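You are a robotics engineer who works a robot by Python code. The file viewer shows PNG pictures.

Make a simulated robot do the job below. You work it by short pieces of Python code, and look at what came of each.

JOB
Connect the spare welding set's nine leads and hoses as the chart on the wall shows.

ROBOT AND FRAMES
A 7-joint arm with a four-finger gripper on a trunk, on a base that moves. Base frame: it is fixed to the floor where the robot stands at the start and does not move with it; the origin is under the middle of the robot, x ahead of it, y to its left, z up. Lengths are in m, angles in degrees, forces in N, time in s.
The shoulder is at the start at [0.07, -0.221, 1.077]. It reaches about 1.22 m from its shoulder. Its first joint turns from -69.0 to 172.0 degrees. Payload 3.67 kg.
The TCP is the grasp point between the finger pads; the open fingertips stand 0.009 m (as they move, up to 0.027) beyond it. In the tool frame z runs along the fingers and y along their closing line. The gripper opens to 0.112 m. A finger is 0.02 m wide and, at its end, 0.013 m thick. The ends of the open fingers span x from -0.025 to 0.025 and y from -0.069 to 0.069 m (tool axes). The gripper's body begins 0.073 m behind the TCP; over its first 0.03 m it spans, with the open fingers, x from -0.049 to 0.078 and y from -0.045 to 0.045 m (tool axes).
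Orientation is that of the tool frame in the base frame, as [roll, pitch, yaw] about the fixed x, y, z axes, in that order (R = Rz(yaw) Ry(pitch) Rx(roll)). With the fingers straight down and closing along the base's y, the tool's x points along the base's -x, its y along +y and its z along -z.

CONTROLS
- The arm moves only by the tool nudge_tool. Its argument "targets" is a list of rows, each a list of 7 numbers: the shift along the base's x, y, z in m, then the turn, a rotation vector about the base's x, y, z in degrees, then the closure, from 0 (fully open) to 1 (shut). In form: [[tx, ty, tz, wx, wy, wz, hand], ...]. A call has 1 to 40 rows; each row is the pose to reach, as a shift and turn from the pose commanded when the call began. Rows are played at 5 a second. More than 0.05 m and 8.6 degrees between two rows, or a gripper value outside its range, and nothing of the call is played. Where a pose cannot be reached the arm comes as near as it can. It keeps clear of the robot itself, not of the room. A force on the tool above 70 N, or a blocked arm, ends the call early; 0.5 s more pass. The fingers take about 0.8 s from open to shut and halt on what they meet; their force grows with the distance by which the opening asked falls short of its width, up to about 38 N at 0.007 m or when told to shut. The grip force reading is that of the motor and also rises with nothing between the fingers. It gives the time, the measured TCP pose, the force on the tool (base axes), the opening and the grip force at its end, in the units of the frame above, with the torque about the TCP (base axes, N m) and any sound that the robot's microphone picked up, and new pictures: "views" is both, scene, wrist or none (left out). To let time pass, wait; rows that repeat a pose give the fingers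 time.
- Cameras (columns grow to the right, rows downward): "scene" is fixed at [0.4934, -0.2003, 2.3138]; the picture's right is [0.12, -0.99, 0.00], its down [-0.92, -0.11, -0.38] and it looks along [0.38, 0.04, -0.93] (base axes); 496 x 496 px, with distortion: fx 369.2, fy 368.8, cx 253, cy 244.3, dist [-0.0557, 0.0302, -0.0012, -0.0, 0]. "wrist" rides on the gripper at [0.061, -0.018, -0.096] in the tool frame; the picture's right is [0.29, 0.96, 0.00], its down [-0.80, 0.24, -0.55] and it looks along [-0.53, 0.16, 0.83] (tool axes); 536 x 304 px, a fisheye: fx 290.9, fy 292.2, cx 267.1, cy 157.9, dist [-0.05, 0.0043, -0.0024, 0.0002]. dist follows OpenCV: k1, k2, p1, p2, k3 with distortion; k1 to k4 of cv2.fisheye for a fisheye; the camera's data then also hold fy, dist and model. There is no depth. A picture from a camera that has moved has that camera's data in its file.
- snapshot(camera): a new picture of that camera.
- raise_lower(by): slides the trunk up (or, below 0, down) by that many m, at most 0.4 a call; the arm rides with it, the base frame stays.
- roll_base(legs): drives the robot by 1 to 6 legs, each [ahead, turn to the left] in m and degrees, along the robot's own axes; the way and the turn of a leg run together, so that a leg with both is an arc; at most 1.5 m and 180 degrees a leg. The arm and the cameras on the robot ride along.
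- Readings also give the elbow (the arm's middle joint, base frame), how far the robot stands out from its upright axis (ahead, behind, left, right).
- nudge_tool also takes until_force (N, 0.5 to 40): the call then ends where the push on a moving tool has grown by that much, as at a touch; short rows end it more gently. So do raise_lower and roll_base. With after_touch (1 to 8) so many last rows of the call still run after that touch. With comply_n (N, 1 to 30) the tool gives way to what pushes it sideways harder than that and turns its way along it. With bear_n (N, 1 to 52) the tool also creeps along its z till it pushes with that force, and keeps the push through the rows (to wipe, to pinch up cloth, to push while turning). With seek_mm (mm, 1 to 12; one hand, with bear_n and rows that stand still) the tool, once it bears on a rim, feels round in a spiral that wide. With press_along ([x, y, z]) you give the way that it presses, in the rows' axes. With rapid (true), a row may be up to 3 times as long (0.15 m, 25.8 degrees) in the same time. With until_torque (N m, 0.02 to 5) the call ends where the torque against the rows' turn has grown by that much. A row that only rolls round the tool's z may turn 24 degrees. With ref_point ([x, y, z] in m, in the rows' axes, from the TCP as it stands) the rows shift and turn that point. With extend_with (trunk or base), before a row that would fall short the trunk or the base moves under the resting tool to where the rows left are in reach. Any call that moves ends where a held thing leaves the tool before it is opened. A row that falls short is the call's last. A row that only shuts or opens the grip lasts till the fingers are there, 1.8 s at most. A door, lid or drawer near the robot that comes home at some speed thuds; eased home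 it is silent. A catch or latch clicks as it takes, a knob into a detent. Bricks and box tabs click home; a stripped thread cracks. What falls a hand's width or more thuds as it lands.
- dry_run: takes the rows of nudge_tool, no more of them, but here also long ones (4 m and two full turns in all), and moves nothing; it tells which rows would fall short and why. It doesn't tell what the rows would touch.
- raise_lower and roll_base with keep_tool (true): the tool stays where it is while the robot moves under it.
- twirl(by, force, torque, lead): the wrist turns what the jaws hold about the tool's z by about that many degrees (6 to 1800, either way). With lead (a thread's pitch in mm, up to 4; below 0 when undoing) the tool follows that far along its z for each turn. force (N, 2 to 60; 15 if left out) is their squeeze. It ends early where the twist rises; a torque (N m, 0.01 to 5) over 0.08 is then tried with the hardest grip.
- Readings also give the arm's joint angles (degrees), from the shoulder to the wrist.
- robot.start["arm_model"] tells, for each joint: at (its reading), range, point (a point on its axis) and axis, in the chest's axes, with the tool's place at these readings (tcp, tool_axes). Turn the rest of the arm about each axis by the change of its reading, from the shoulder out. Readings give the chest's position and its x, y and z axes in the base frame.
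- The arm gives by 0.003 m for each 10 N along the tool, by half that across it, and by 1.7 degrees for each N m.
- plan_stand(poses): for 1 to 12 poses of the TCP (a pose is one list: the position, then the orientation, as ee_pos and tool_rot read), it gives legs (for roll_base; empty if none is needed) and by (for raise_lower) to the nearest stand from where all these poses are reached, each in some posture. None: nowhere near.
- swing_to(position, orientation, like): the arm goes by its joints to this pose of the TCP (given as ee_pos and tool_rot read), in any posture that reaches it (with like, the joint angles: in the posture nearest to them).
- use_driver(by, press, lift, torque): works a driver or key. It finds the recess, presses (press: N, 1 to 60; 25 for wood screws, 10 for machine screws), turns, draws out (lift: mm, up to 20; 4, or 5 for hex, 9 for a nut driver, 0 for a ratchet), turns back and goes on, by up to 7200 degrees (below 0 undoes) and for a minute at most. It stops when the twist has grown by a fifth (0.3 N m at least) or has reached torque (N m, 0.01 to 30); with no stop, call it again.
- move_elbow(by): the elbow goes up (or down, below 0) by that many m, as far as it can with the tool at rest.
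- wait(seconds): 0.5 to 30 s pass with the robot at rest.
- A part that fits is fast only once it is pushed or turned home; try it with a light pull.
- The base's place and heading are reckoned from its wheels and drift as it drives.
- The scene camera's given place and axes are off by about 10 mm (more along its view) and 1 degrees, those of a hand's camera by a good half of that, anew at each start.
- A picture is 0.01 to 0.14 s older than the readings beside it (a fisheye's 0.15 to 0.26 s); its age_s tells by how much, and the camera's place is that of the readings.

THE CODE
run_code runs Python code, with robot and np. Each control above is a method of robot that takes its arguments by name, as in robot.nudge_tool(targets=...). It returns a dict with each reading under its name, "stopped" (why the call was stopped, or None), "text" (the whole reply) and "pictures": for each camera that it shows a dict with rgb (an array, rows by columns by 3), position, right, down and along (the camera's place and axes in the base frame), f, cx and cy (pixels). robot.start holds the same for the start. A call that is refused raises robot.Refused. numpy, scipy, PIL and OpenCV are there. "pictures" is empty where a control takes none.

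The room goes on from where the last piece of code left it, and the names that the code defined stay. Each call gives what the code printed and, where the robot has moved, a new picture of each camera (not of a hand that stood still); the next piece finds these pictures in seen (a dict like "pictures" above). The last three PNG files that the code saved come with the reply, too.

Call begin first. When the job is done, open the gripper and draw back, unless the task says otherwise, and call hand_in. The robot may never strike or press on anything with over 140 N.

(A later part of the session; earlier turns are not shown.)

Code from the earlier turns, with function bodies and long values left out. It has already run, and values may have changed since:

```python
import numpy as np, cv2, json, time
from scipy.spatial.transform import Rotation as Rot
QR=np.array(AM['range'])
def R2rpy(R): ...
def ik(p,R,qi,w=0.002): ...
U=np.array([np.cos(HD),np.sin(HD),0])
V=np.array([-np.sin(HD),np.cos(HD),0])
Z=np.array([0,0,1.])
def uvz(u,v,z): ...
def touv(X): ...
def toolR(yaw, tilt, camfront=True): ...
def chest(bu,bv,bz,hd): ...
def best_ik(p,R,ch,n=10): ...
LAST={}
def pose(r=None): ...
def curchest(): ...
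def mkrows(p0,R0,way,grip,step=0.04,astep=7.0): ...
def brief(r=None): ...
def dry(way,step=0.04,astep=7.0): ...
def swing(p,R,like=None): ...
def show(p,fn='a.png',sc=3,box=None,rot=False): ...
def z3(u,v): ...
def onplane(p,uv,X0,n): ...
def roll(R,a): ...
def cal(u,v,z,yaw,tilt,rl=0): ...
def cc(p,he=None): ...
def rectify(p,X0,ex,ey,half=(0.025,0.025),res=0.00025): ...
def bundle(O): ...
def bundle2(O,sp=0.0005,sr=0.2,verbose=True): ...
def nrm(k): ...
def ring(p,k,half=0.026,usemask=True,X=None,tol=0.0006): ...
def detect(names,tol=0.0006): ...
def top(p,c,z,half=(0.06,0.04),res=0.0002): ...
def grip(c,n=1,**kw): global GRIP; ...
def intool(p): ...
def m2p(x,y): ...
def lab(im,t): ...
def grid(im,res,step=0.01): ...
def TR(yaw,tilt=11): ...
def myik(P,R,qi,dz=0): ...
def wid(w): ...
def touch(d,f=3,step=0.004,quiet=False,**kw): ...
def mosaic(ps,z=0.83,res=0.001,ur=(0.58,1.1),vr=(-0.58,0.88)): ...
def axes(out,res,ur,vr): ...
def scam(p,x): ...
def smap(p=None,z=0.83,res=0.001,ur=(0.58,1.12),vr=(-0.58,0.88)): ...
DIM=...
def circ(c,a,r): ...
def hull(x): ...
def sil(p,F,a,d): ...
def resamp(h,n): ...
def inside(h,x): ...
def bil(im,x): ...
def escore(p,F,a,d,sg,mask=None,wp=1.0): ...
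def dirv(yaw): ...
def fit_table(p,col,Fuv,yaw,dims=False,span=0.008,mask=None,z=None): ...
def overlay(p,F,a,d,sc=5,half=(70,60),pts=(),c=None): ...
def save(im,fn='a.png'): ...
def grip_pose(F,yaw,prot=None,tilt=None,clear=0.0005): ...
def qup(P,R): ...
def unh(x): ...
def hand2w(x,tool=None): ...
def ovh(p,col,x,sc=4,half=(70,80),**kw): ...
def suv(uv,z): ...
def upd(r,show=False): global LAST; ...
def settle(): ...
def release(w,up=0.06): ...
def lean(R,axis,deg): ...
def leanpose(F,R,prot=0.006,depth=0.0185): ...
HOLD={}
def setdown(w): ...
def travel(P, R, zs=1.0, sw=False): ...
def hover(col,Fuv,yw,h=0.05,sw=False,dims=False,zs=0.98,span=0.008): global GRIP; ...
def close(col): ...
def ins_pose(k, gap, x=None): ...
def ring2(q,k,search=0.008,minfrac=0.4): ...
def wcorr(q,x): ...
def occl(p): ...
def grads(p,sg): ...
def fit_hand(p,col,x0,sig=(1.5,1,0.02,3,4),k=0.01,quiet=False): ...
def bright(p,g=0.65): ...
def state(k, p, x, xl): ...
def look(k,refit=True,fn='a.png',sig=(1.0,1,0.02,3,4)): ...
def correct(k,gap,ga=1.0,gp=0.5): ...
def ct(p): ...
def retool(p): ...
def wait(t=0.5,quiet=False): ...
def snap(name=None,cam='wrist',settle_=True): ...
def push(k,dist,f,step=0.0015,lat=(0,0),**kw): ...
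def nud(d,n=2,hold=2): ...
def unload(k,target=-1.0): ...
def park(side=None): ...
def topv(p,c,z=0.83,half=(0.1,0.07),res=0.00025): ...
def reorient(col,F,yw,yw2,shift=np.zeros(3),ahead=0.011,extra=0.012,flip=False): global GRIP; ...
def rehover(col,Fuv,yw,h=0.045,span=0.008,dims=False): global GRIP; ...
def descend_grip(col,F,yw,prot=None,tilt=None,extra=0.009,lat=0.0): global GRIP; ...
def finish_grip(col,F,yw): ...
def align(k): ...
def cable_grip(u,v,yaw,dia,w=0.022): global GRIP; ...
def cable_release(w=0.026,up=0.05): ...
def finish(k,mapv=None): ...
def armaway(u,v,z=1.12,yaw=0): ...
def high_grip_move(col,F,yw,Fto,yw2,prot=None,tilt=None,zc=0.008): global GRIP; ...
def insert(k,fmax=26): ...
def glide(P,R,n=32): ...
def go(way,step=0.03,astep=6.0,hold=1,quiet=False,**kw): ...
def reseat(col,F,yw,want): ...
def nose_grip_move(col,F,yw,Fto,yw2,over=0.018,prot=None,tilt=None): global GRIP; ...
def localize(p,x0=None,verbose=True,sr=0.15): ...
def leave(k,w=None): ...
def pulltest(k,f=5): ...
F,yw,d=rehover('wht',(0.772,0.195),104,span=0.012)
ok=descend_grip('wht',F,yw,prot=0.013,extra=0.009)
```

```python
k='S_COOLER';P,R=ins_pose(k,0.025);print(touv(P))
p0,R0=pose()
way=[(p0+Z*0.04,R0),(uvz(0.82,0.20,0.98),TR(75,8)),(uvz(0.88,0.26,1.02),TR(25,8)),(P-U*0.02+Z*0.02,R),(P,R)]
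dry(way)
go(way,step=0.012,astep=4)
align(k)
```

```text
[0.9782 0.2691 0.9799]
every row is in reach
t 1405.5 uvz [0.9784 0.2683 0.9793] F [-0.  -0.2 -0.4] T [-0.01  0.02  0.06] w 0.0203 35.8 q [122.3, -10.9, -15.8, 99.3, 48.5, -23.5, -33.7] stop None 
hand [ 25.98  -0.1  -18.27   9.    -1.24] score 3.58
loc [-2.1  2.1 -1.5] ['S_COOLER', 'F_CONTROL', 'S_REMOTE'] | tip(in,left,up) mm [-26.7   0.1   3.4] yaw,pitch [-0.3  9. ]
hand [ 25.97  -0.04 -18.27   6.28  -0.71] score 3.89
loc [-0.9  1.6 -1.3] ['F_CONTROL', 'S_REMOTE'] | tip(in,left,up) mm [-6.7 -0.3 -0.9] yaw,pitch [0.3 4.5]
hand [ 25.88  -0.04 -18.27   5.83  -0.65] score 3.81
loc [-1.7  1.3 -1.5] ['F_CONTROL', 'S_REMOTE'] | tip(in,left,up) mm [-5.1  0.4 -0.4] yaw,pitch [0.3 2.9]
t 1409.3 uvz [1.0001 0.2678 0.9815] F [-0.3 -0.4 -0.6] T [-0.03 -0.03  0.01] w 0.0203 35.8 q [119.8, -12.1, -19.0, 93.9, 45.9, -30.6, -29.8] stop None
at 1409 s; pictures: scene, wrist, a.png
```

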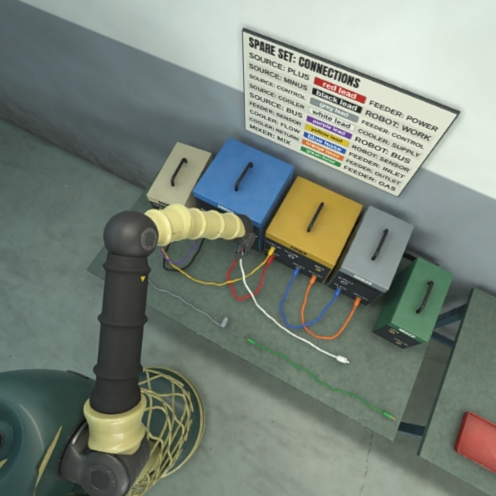

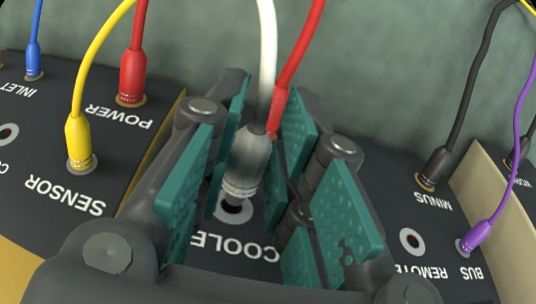

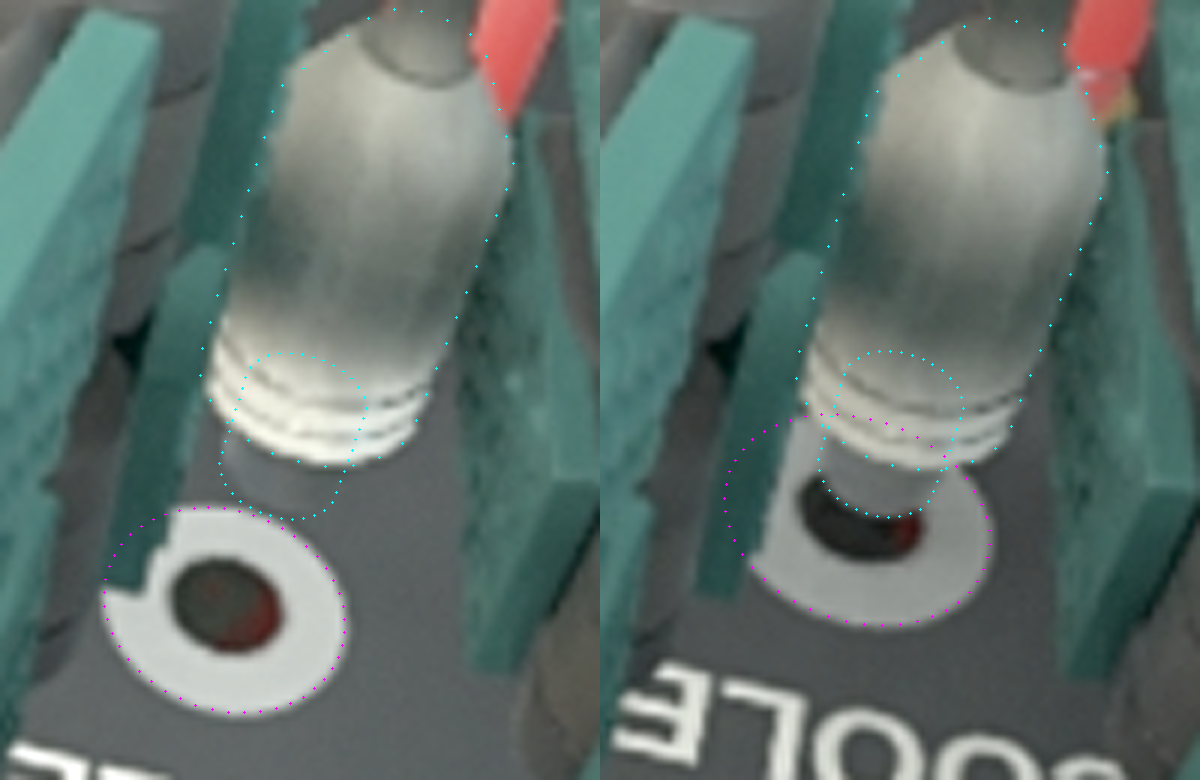

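```python
ok=finish('S_COOLER');print(ok)
if ok: armaway(0.8,0.5,1.15)
```

```text
depth 6.2 [-1.6  0.1  0.1] None
depth 13.3 of 11.6 F [-15.7   1.1  -2.5] T [-0.15 -1.35 -0.14] heard snap 
loc [-1.4  2.9 -1.2] ['F_CONTROL', 'S_REMOTE'] | tip(in,left,up) mm [12.4 -0.2  0.5] yaw,pitch [-0.2  3.8]
pull 2.8 N, moved -0.8 mm
NOT DONE
False
at 1426 s; pictures: scene, wrist, a.png
```

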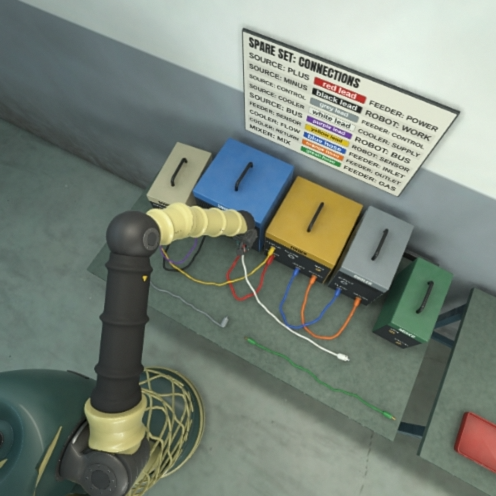

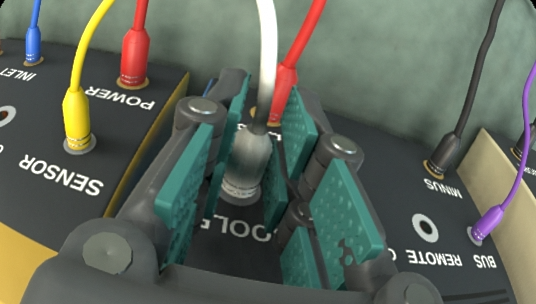

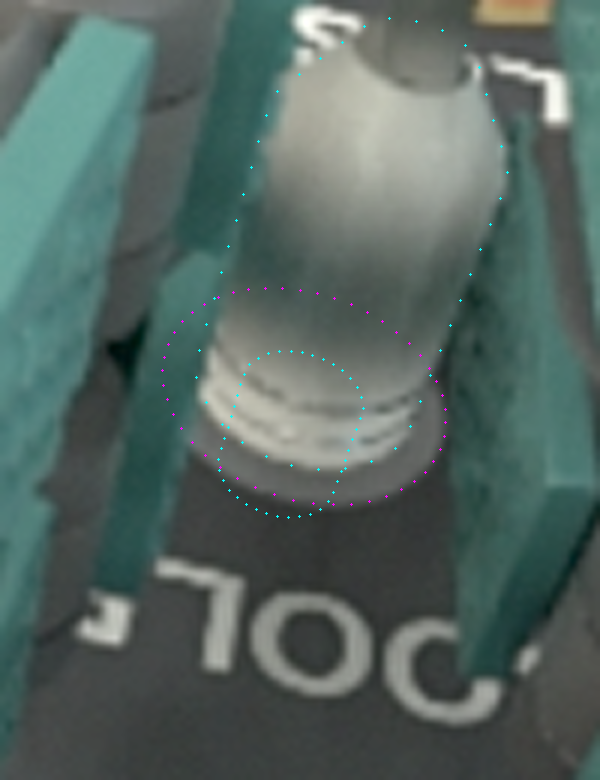

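```python
k='S_COOLER';n,l=nrm(k);p0=pose()[0]
for i in range(4):
    r=nud(-n*0.0015);wait(0.5,True);Fp=np.array(LAST['force'])@n;print(round(Fp,1),((pose()[0]-p0)@n*1000).round(2))
    if Fp>5.5: break
look(k,refit=False)
```

```text
4.9 0.04
11.3 -0.15
loc [-1.7  1.8 -2.2] ['F_CONTROL', 'S_REMOTE'] | tip(in,left,up) mm [10.6  0.2  0.4] yaw,pitch [0.2 3.4]
at 1429 s; pictures: scene, wrist, a.png
```

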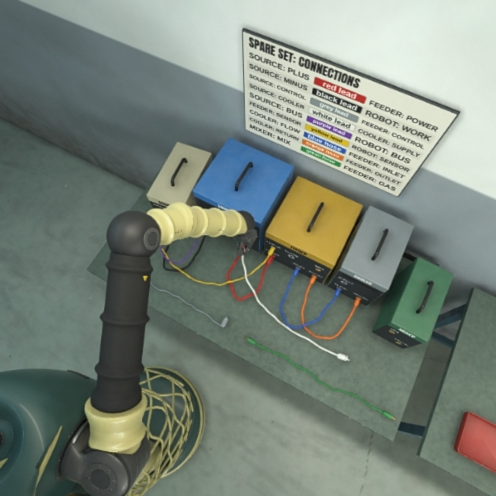

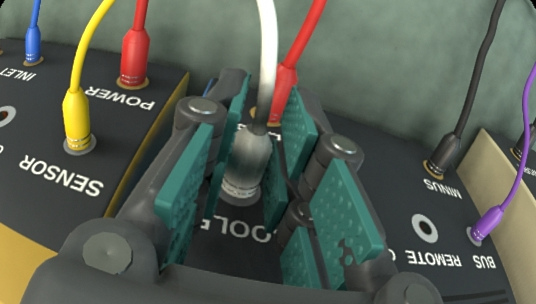

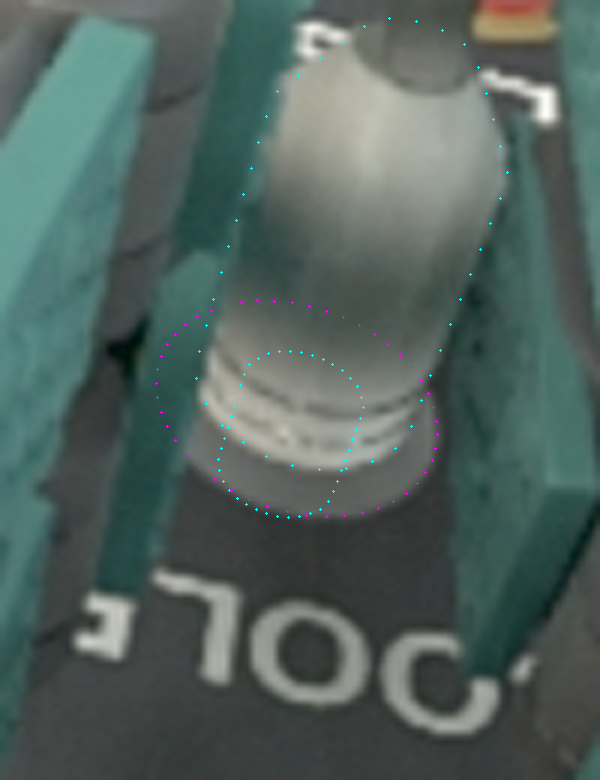

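```python
p=leave('S_COOLER');save(cv2.resize(bright(p)['rgb'],None,fx=1.5,fy=1.5,interpolation=cv2.INTER_CUBIC))
def pulltest(k,f=5):
    n,l=nrm(k);unload(k);p0=pose()[0]
    for i in range(7):
        r=nud(-n*0.0013);wait(0.5,True);F=np.array(LAST['force'])@n
        if F>f or (pose()[0]-p0)@n<-0.003: break
    d=(pose()[0]-p0)@n*1000;print('pull %.1f N, moved %.1f mm'%(F,d));return F>f-1 and d>-2.6
armaway(0.8,0.5,1.15)
```

```text
t 1440.3 uvz [0.9265 0.2706 1.081 ] F [ 0.2 -0.3 -0.2] T [-0.01  0.02 -0.03] w 0.0383 0.1 q [134.2, -13.0, -15.4, 107.9, 41.7, -29.4, -28.4] stop None
at 1443 s; pictures: scene, wrist, a.png, b.png
```

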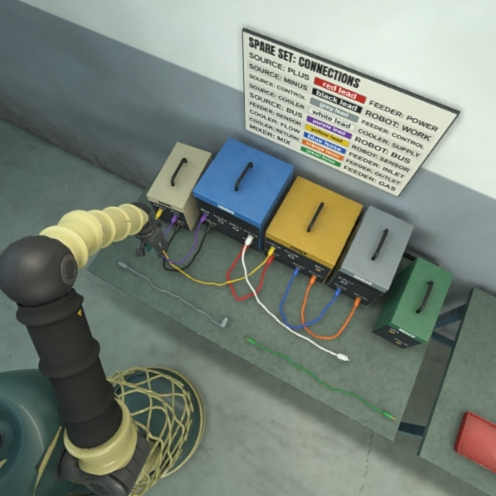

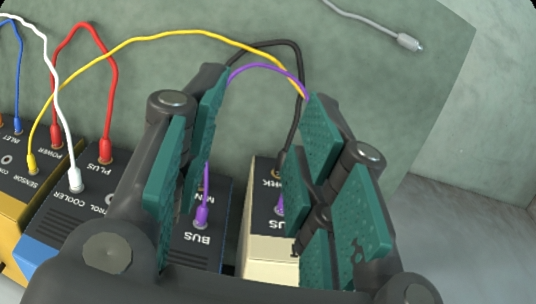

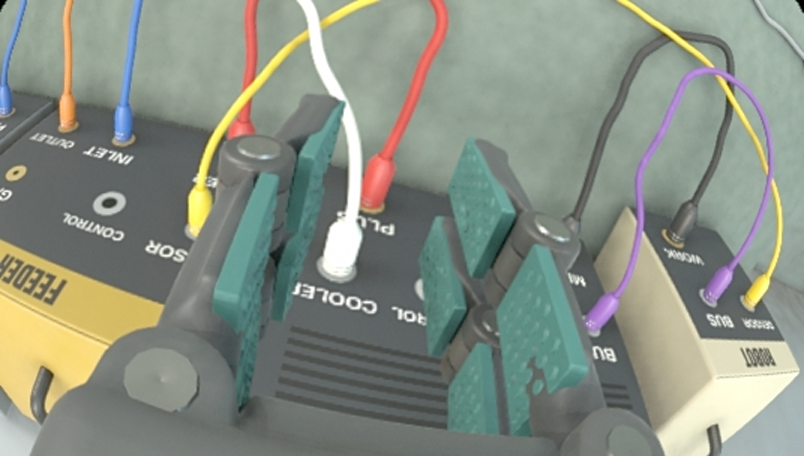

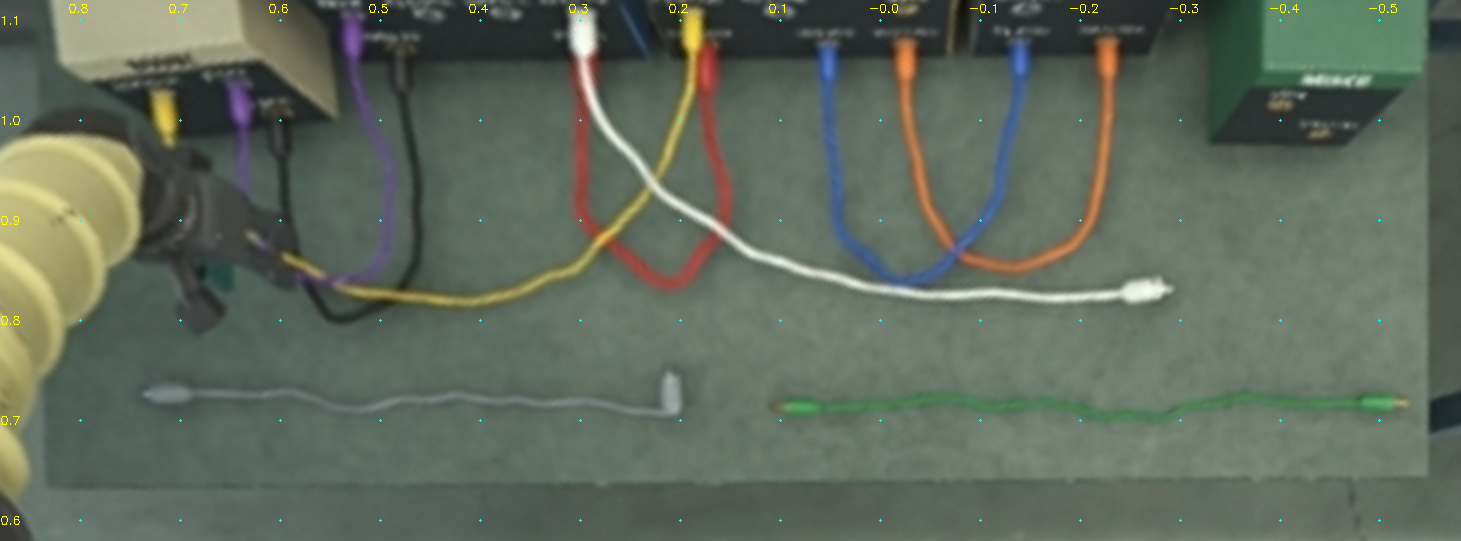

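```python
F,yw,d=hover('wht',(0.828,-0.281),-86,sw=True)
```

```text
t 1447.5 uvz [ 0.8    -0.2408  1.1497] F [-0.1 -0.4  0.3] T [ 0.01 -0.02 -0.02] w 0.0446 0.0 q [134.2, 12.1, -53.6, 105.2, 40.4, -37.5, 17.1] stop None 
t 1451.0 uvz [ 0.8239 -0.2396  0.9002] F [ 0.3  0.  -0.3] T [ 0.01 -0.04 -0.02] w 0.0446 0.1 q [115.8, 25.3, -36.5, 95.9, 47.7, -21.5, 14.5] stop None 
fit wht F [ 0.8324 -0.2813  0.8319] yaw -82.1 score 3.75
at 1451 s; pictures: scene, wrist, a.png
```

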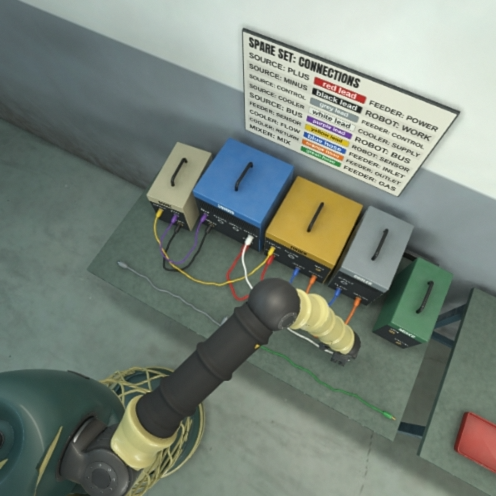

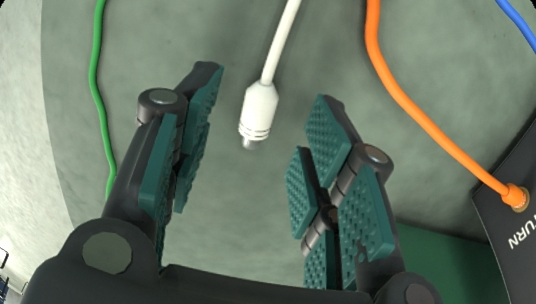

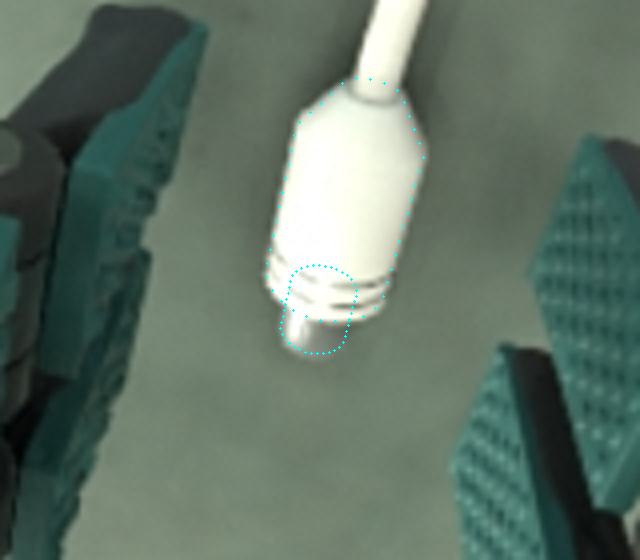

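```python
ok=descend_grip('wht',F,yw,prot=0.013,extra=0.009)
if ok:
    k='C_SUPPLY';P,R=ins_pose(k,0.025);print(touv(P))
    p0,R0=pose()
    way=[(p0+Z*0.04+V*0.005,R0),(uvz(0.85,-0.20,0.96),TR(-55,8)),(uvz(0.90,-0.155,1.0),TR(-20,8)),(P-U*0.02+Z*0.01,R),(P,R)]
    dry(way)
    go(way,step=0.012,astep=4)
    align(k)
```

```text
down err [ 1.4 -2.2  0.2] touched
fit wht F [ 0.8325 -0.2824  0.8319] yaw -82.9 score 3.47 
w 0.0206 37.2 rose -0.3
hand [ 22.14  -0.1  -18.09   0.01  -0.3 ] score 3.21
x0 [ 22.8   0.  -18.1   0.    0. ] hm -20.2 tilt 7.6
[ 0.9853 -0.1348  0.9797]
every row is in reach
t 1466.8 uvz [ 0.9844 -0.1337  0.9807] F [-0.6 -0.1  0. ] T [ 0.02 -0.02  0.  ] w 0.0206 37.3 q [125.1, 29.2, -21.0, 87.0, 11.9, -26.5, -35.5] stop None 
hand [ 22.25  -0.02 -18.09   1.86  -1.01] score 3.71
loc [-2.4  1.6 -2.2] ['F_CONTROL', 'C_SUPPLY'] | tip(in,left,up) mm [-27.1   2.2  -0.1] yaw,pitch [-1.   2.1]
hand [ 22.23  -0.07 -18.09   2.3   -1.11] score 4.01
loc [-1.1  1.7 -1.8] ['F_CONTROL', 'F_GAS'] | tip(in,left,up) mm [-7.3 -0.5  1.3] yaw,pitch [0.2 1.6]
hand [ 22.23  -0.06 -18.09   2.26  -1.12] score 3.99
loc [-1.2  1.7 -1.5] ['F_CONTROL', 'F_GAS'] | tip(in,left,up) mm [-5.5  0.  -0.2] yaw,pitch [-0.1  1.1]
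t 1470.2 uvz [ 1.0064 -0.1374  0.979 ] F [ 0.2  0.6 -0.6] T [ 0.03  0.   -0.05] w 0.0206 37.6 q [122.7, 28.6, -20.4, 82.2, 11.5, -30.8, -34.9] stop None
at 1470 s; pictures: scene, wrist, a.png
```

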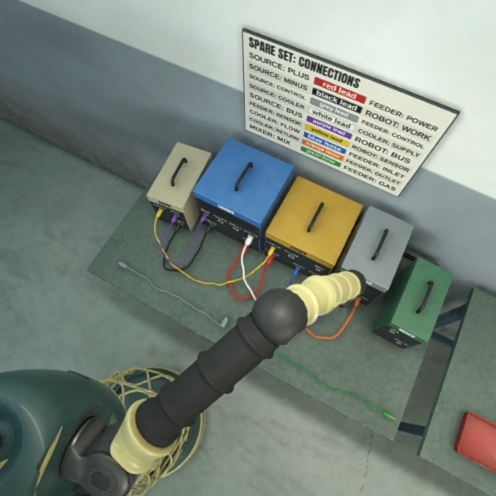

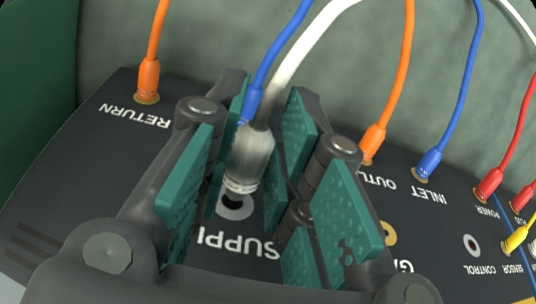

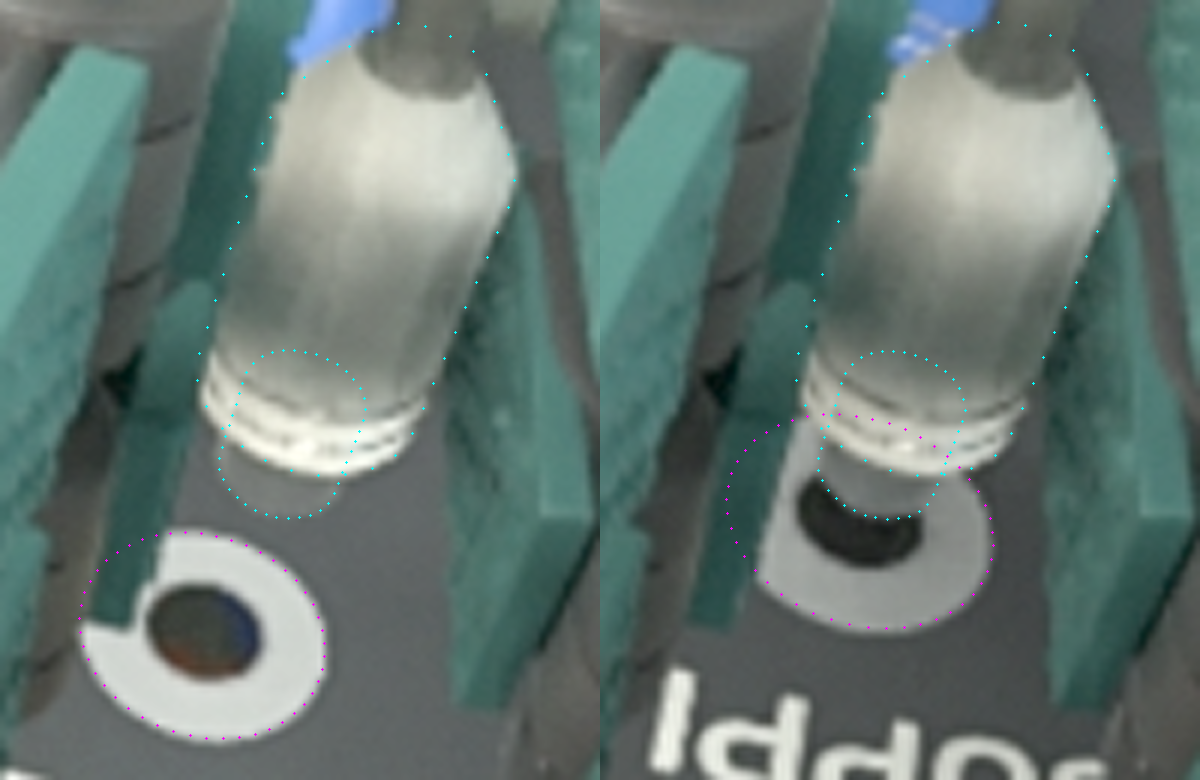

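```python
def clearance(k):
    n,l=nrm(k);p0,R0=pose();Fh,a=hand2w(HOLD['x'])
    c=[p0+R0@np.array([-0.049,s*0.045,-0.073]) for s in(-1,1)]
    print('tilt %.1f'%np.degrees(np.arcsin(-R0[2,0])),'clear mm',[round(((Fh-x)@n)*1000,1) for x in c],'z',c[0][2].round(3))
    return min((Fh-x)@n for x in c)
k='C_SUPPLY';c=clearance(k)
if c<0.001:
    n,l=nrm(k);p0,R0=pose();Fh,a=hand2w(HOLD['x']);tip=Fh+a*DIM['wht'][5]
    da=min(3.0,(0.001-c)/0.0016);dR=Rot.from_rotvec(np.radians(-da*l)).as_matrix()
    go((tip+dR@(p0-tip),dR@R0),hold=2,quiet=True);t,an=look(k);clearance(k)
    if np.hypot(t[1],t[2])>0.7:
        correct(k,0.005,ga=0.5,gp=0.0);look(k);clearance(k)
```

```text
tilt 6.5 clear mm [np.float64(-4.3), np.float64(-2.8)] z 1.057
hand [ 22.37  -0.08 -18.09   2.03  -1.11] score 4.06
loc [-1.5  1.8 -1.6] ['F_CONTROL', 'F_GAS'] | tip(in,left,up) mm [-4.9  0.  -1. ] yaw,pitch [-0.1  4. ]
tilt 9.5 clear mm [np.float64(0.9), np.float64(2.4)] z 1.058
hand [ 22.37  -0.08 -18.09   2.02  -1.1 ] score 4.09
loc [-1.6  2.1 -1.6] ['F_CONTROL', 'F_GAS'] | tip(in,left,up) mm [-5.  -0.   0.3] yaw,pitch [-0.1  4. ]
tilt 9.5 clear mm [np.float64(0.9), np.float64(2.4)] z 1.059
at 1473 s; pictures: scene, wrist, a.png
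```

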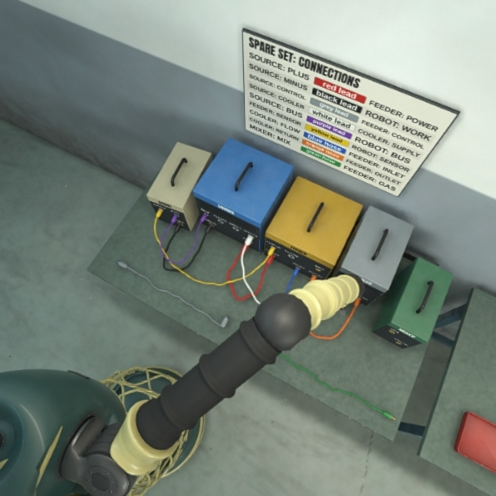

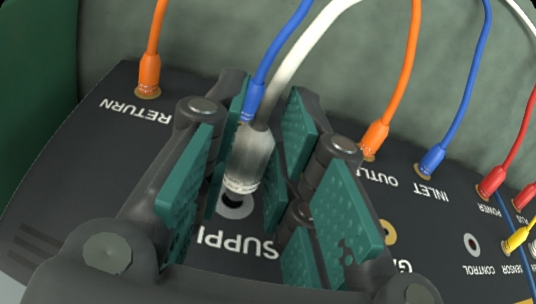

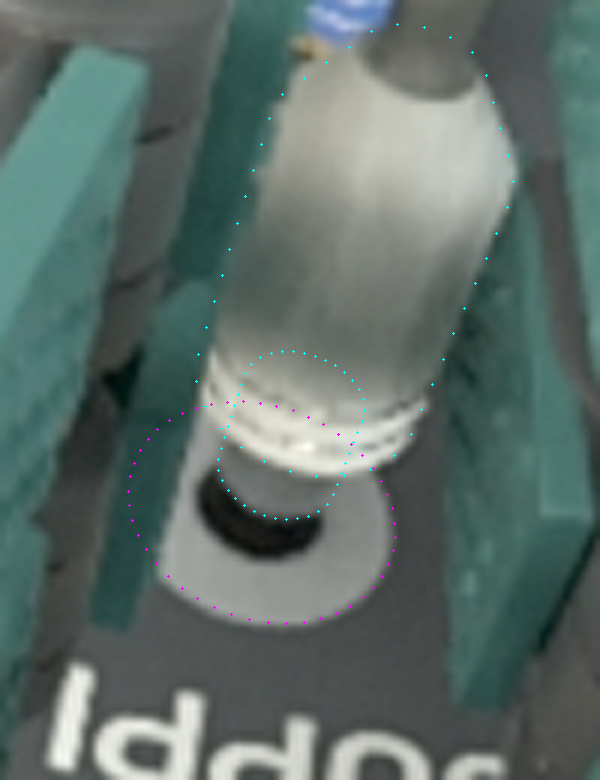

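```python
ok=finish('C_SUPPLY');print(ok)
if ok: armaway(0.8,-0.4,1.15)
```

```text
depth 8.2 [ 0.4 -0.9  1.6] None
depth 13.4 of 11.6 F [-9.4 -0.9  3.2] T [-0.02  0.07 -0.03] heard snap 
loc [-1.8  1.8 -1.5] ['F_CONTROL', 'F_GAS'] | tip(in,left,up) mm [12.  -0.1  0.5] yaw,pitch [-0.2  3.7]
pull 5.6 N, moved -0.1 mm
t 1494.0 uvz [ 0.9331 -0.1359  1.0784] F [-0.4  0.8 -0.3] T [0.01 0.01 0.02] w 0.0385 0.1 q [139.1, 27.7, -27.1, 97.7, 8.7, -26.1, -36.7] stop None 
True
at 1501 s; pictures: scene, wrist, a.png, b.png
```

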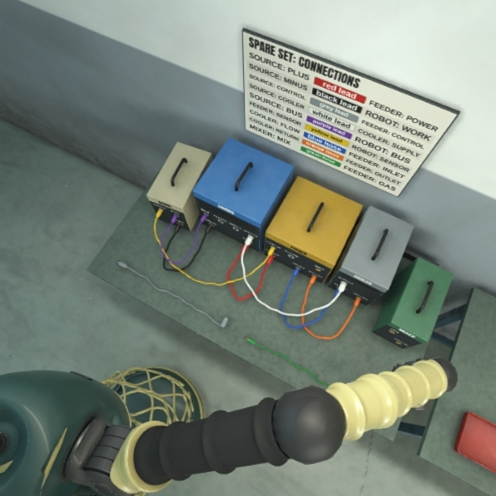

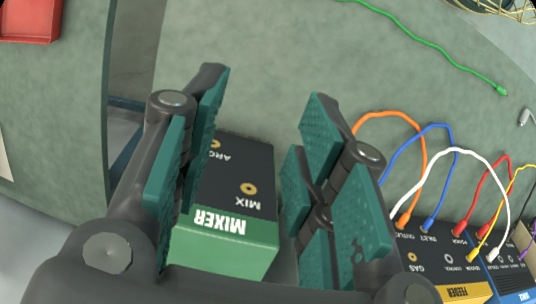

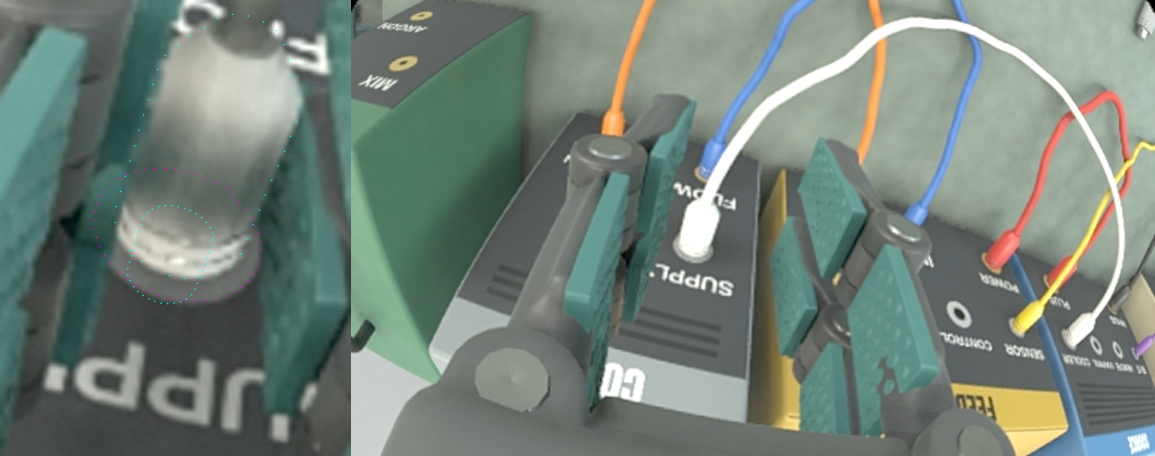

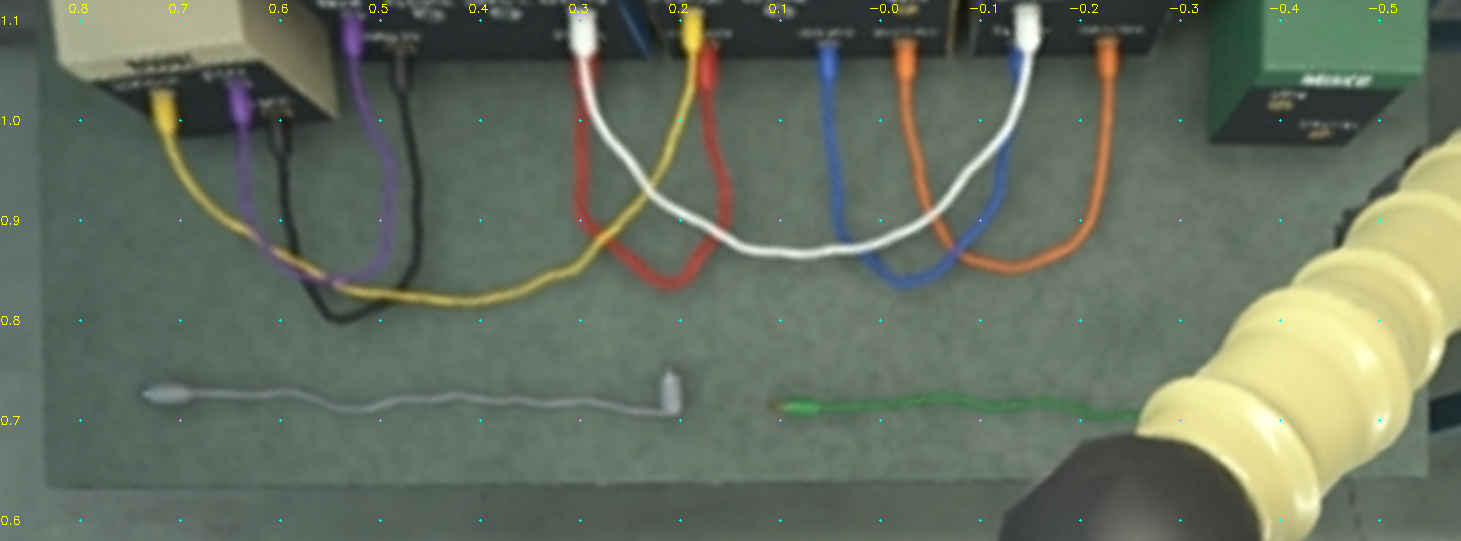

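```python
F,yw,d=hover('gry',(0.742,0.211),0,sw=True)
save(topv(snap(),(0.72,0.21),0.828,(0.1,0.08)),'b.png')
```

```text
t 1511.2 uvz [0.701  0.2122 1.1503] F [-0.3  1.1 -0.1] T [-0.01 -0.01  0.03] w 0.0443 0.0 q [143.0, 60.7, 32.5, 140.7, -89.4, -65.8, 79.9] stop None 
t 1514.6 uvz [0.7014 0.2086 0.9002] F [-0.1  0.5  0.3] T [-0.04  0.01 -0.03] w 0.0443 0.1 q [111.4, 53.2, 28.9, 133.2, -123.6, -51.0, 98.8] stop None 
fit gry F [0.7453 0.2092 0.8315] yaw 3.1 score 3.14
at 1515 s; pictures: scene, wrist, a.png, b.png
```

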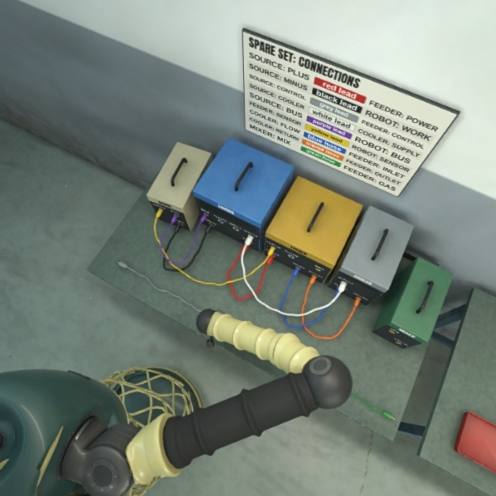

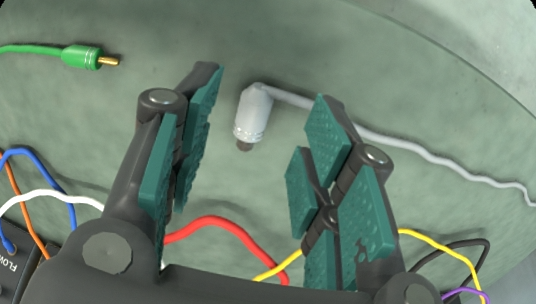

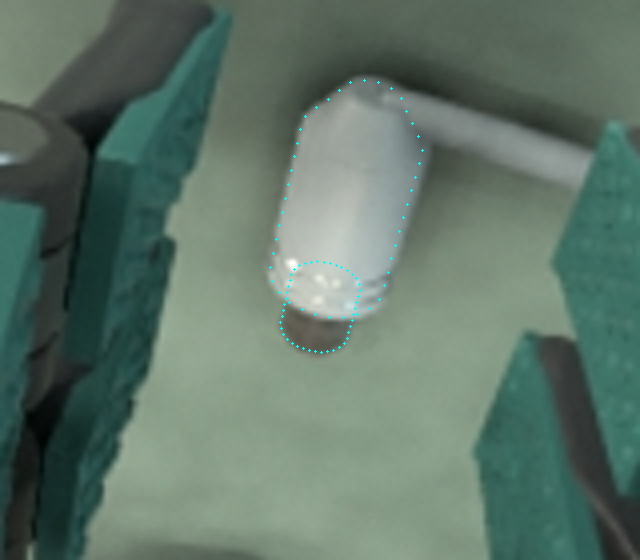

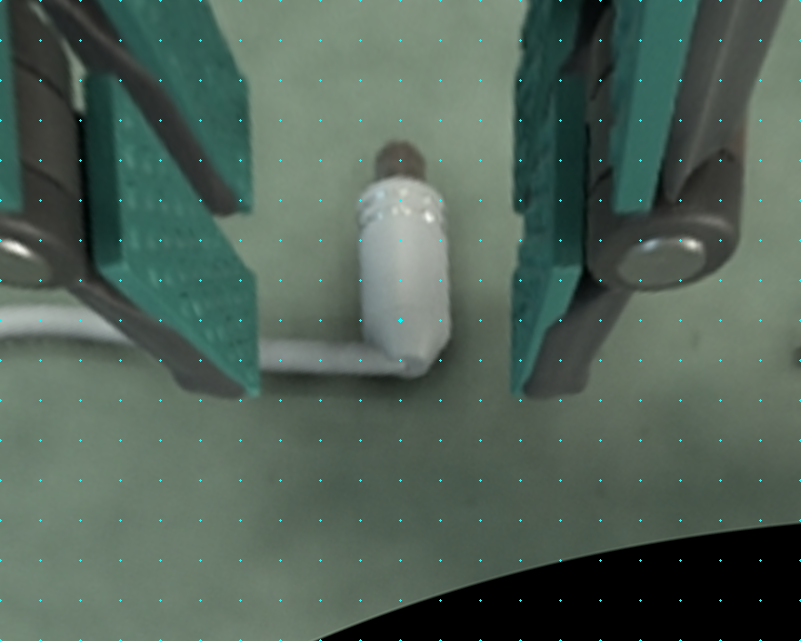

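```python
print(QR)
dd=DIM['gry'];J=F-dirv(yw)*(dd[1]+dd[2]);print(touv(J))
def ps(J,y,z): 
    P=J+dirv(y)*0.036;P[2]=z;return P,TR(y,0)
sh=U*0.03
dry([ps(J,yw,0.9),ps(J,yw,0.848)]+[ps(J+sh*i/6,yw-88*i/6,0.853) for i in range(1,7)])
for y in(3,-40,-85):
    print(y,[np.round(x,3) for x in qup(*ps(J,y,0.85))])
```

```text
[[ -66.  170.]
 [ -23.  147.]
 [-147.  147.]
 [   2.  144.]
 [-164.  164.]
 [-115.  115.]
 [-172.  172.]]
[0.7071 0.2071 0.8315]
every row is in reach
3 [array([ 116.963,   22.53 ,    6.147,  121.524, -109.796,  -16.582,  100.576]), np.float64(0.0)]
-40 [array([ 115.14 ,   38.028,   14.048,  122.555, -108.267,  -29.937,  131.605]), np.float64(0.0)]
-85 [array([  64.287,   69.625,   82.136,  125.349, -117.079,  -70.031,  156.788]), np.float64(0.001)]
at 1515 s; pictures: scene, wrist
```

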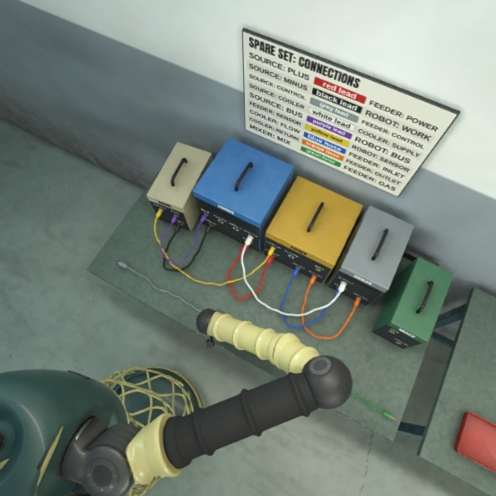

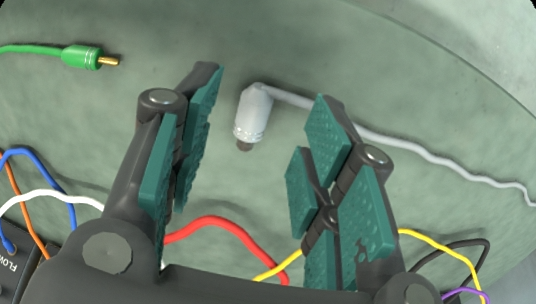

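```python
go((uvz(0.74,0.21,1.05),TR(0,0)),step=0.04,quiet=True);go((uvz(0.82,0.21,1.15),TR(0,0)),step=0.04)
swing(uvz(0.82,0.21,1.15),TR(0,0),[145,-5,-25,120,45,-25,-35])
go((uvz(0.76,0.21,1.0),TR(yw,0)),step=0.03)
go(ps(J,yw,0.91),step=0.02)
p=snap();F,yw,d=fit_table(p,'gry',touv(F)[:2],yw);save(overlay(p,F,dirv(yw),d,4,(80,70)))
```

```text
t 1518.7 uvz [0.8195 0.2102 1.15  ] F [ 1.4 -0.4  0.5] T [-0.   -0.02  0.  ] w 0.0443 0.0 q [135.1, 53.9, 36.5, 121.2, -75.0, -65.9, 62.8] stop None 
t 1523.7 uvz [0.8207 0.2122 1.1493] F [ 0.7 -0.6 -0.8] T [-0.    0.01 -0.01] w 0.0443 0.1 q [145.7, -11.4, -18.1, 121.1, 36.6, -33.4, -30.5] stop None 
t 1526.9 uvz [0.76   0.2092 1.0011] F [-0.4  0.2  1.3] T [0.04 0.01 0.01] w 0.0443 0.2 q [134.3, 0.4, -9.2, 127.1, 39.3, -9.9, -38.2] stop None 
t 1529.0 uvz [0.7424 0.2079 0.9099] F [-0.4  0.2 -0.8] T [ 0.01 -0.03  0.  ] w 0.0443 0.1 q [124.2, 7.8, -4.2, 125.0, 37.7, 1.5, -39.1] stop None 
fit gry F [0.7444 0.2086 0.8315] yaw 2.7 score 3.29
at 1529 s; pictures: scene, wrist, a.png
```

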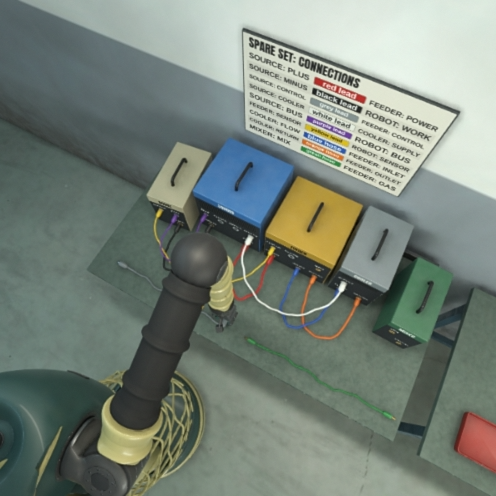

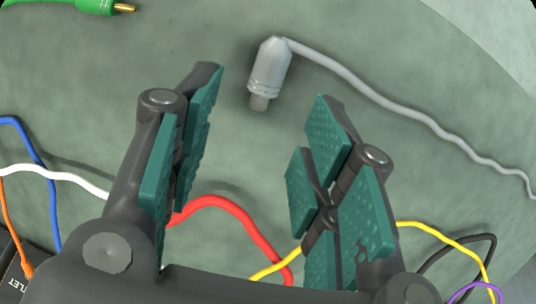

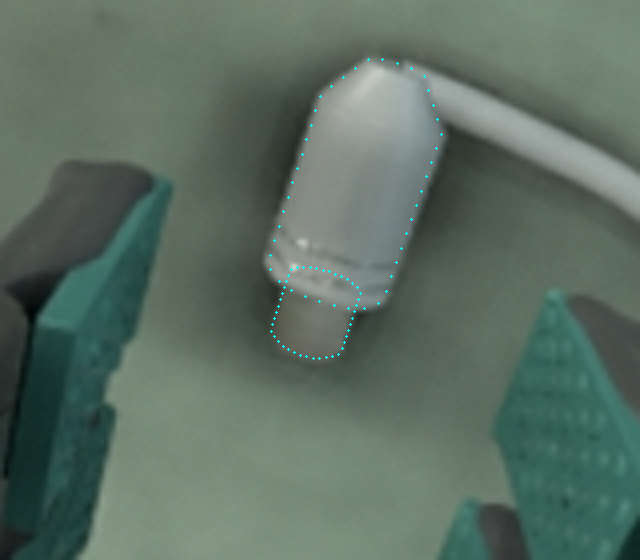

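```python
Fn=reorient('gry',F,yw,-77,shift=U*0.052-V*0.015)
if Fn is not False:
    F,yw,d=rehover('gry',touv(Fn)[:2],-77,span=0.012)
```

```text
down z 0.8477
w 0.0211 17.9
t 1548.7 uvz [0.7649 0.1564 0.8864] F [ 0.3 -0.6  0.5] T [0.   0.   0.04] w 0.0339 0.0 q [121.6, 11.5, -8.1, 120.8, 76.0, -1.2, -2.7] stop None 
t 1550.8 uvz [0.7585 0.1944 0.8965] F [ 0.2  0.6 -0.4] T [-0.02  0.05  0.02] w 0.0448 0.1 q [122.1, 10.3, -0.5, 123.0, 77.0, 13.2, 1.8] stop None 
fit gry F [0.7644 0.1512 0.8315] yaw -77.0 score 2.92
at 1551 s; pictures: scene, wrist, a.png
```

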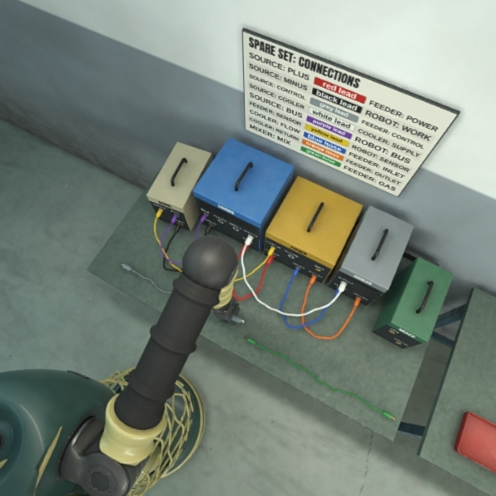

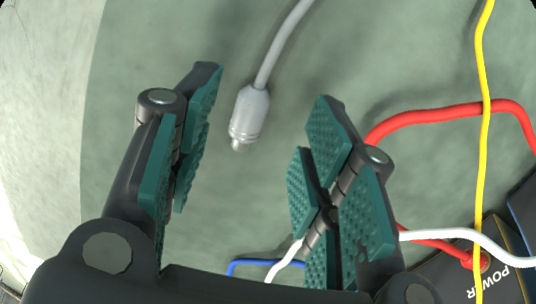

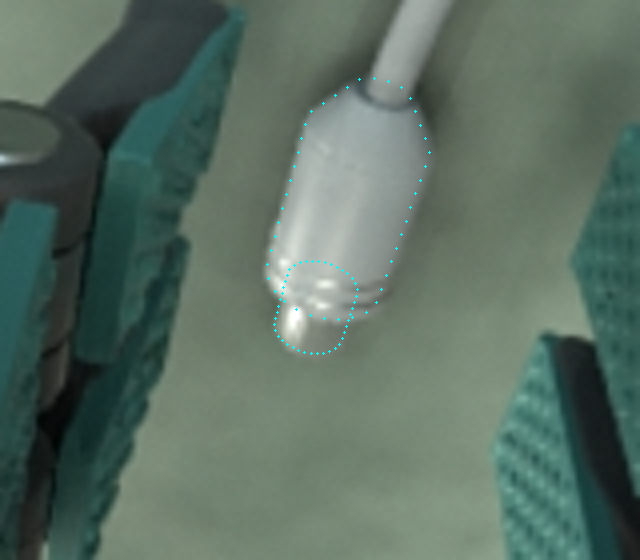

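```python
DIM['gry']=np.array([0.0105,0.0298,0.008,0.0048,0.0062,0.0116])
F,yw,d=rehover('gry',touv(F)[:2],yw,span=0.004,h=0.035)
ok=descend_grip('gry',F,yw,prot=0.0135,extra=0.009)
if ok and HOLD['x'][0]>23.4:
    k='F_CONTROL';P,R=ins_pose(k,0.025);print(touv(P))
    p0,R0=pose()
    way=[(p0+Z*0.04,R0),(uvz(0.79,0.17,0.97),TR(-65,8)),(uvz(0.87,0.12,1.02),TR(-30,8)),(P-U*0.025+Z*0.02,R),(P,R)]
    dry(way)
    go(way,step=0.012,astep=4)
    align(k);clearance(k)
```

```text
t 1552.0 uvz [0.7558 0.1919 0.8848] F [-0.5  0.2 -0.5] T [-0.01 -0.03  0.04] w 0.0448 0.0 q [120.8, 12.2, 0.5, 122.8, 73.5, 15.0, 4.1] stop None 
fit gry F [0.7631 0.1542 0.832 ] yaw -76.8 score 3.00 
down err [-1.4 -1.1  0.7] touched
fit gry F [0.7644 0.1529 0.832 ] yaw -77.6 score 2.99 
w 0.0203 35.7 rose -0.1
hand [ 25.68  -0.35 -18.02   0.    -0.1 ] score 2.69
x0 [ 26.1   0.  -18.    0.    0. ] hm -18.8 tilt 7.7
[0.9801 0.09   0.9797]
every row is in reach
t 1568.0 uvz [0.9803 0.09   0.9782] F [0.5 0.4 0.3] T [ 0.01 -0.04  0.  ] w 0.0203 35.6 q [122.5, 4.9, -20.8, 98.5, 43.6, -22.8, -44.8] stop None 
hand [ 26.13  -0.3  -18.02  -0.17  -1.33] score 2.92
loc [-1.5  2.2 -2.7] ['F_CONTROL', 'F_GAS', 'S_REMOTE'] | tip(in,left,up) mm [-25.9   0.9  -1.5] yaw,pitch [-1.   0.2]
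hand [ 26.04  -0.4  -18.02   0.72  -1.16] score 3.22
loc [-1.   2.6 -1.6] ['S_CONTROL', 'F_CONTROL', 'F_GAS', 'S_REMOTE'] | tip(in,left,up) mm [-7.2 -0.   0.3] yaw,pitch [0.  0.9]
t 1569.6 uvz [0.9985 0.0893 0.9807] F [-0.6 -0.1 -0.5] T [ 0.02 -0.01  0.  ] w 0.0203 36.2 q [121.4, 4.5, -21.5, 95.5, 42.7, -25.1, -43.8] stop None 
tilt 8.0 clear mm [np.float64(1.9), np.float64(3.6)] z 1.06
at 1570 s; pictures: scene, wrist, a.png
```

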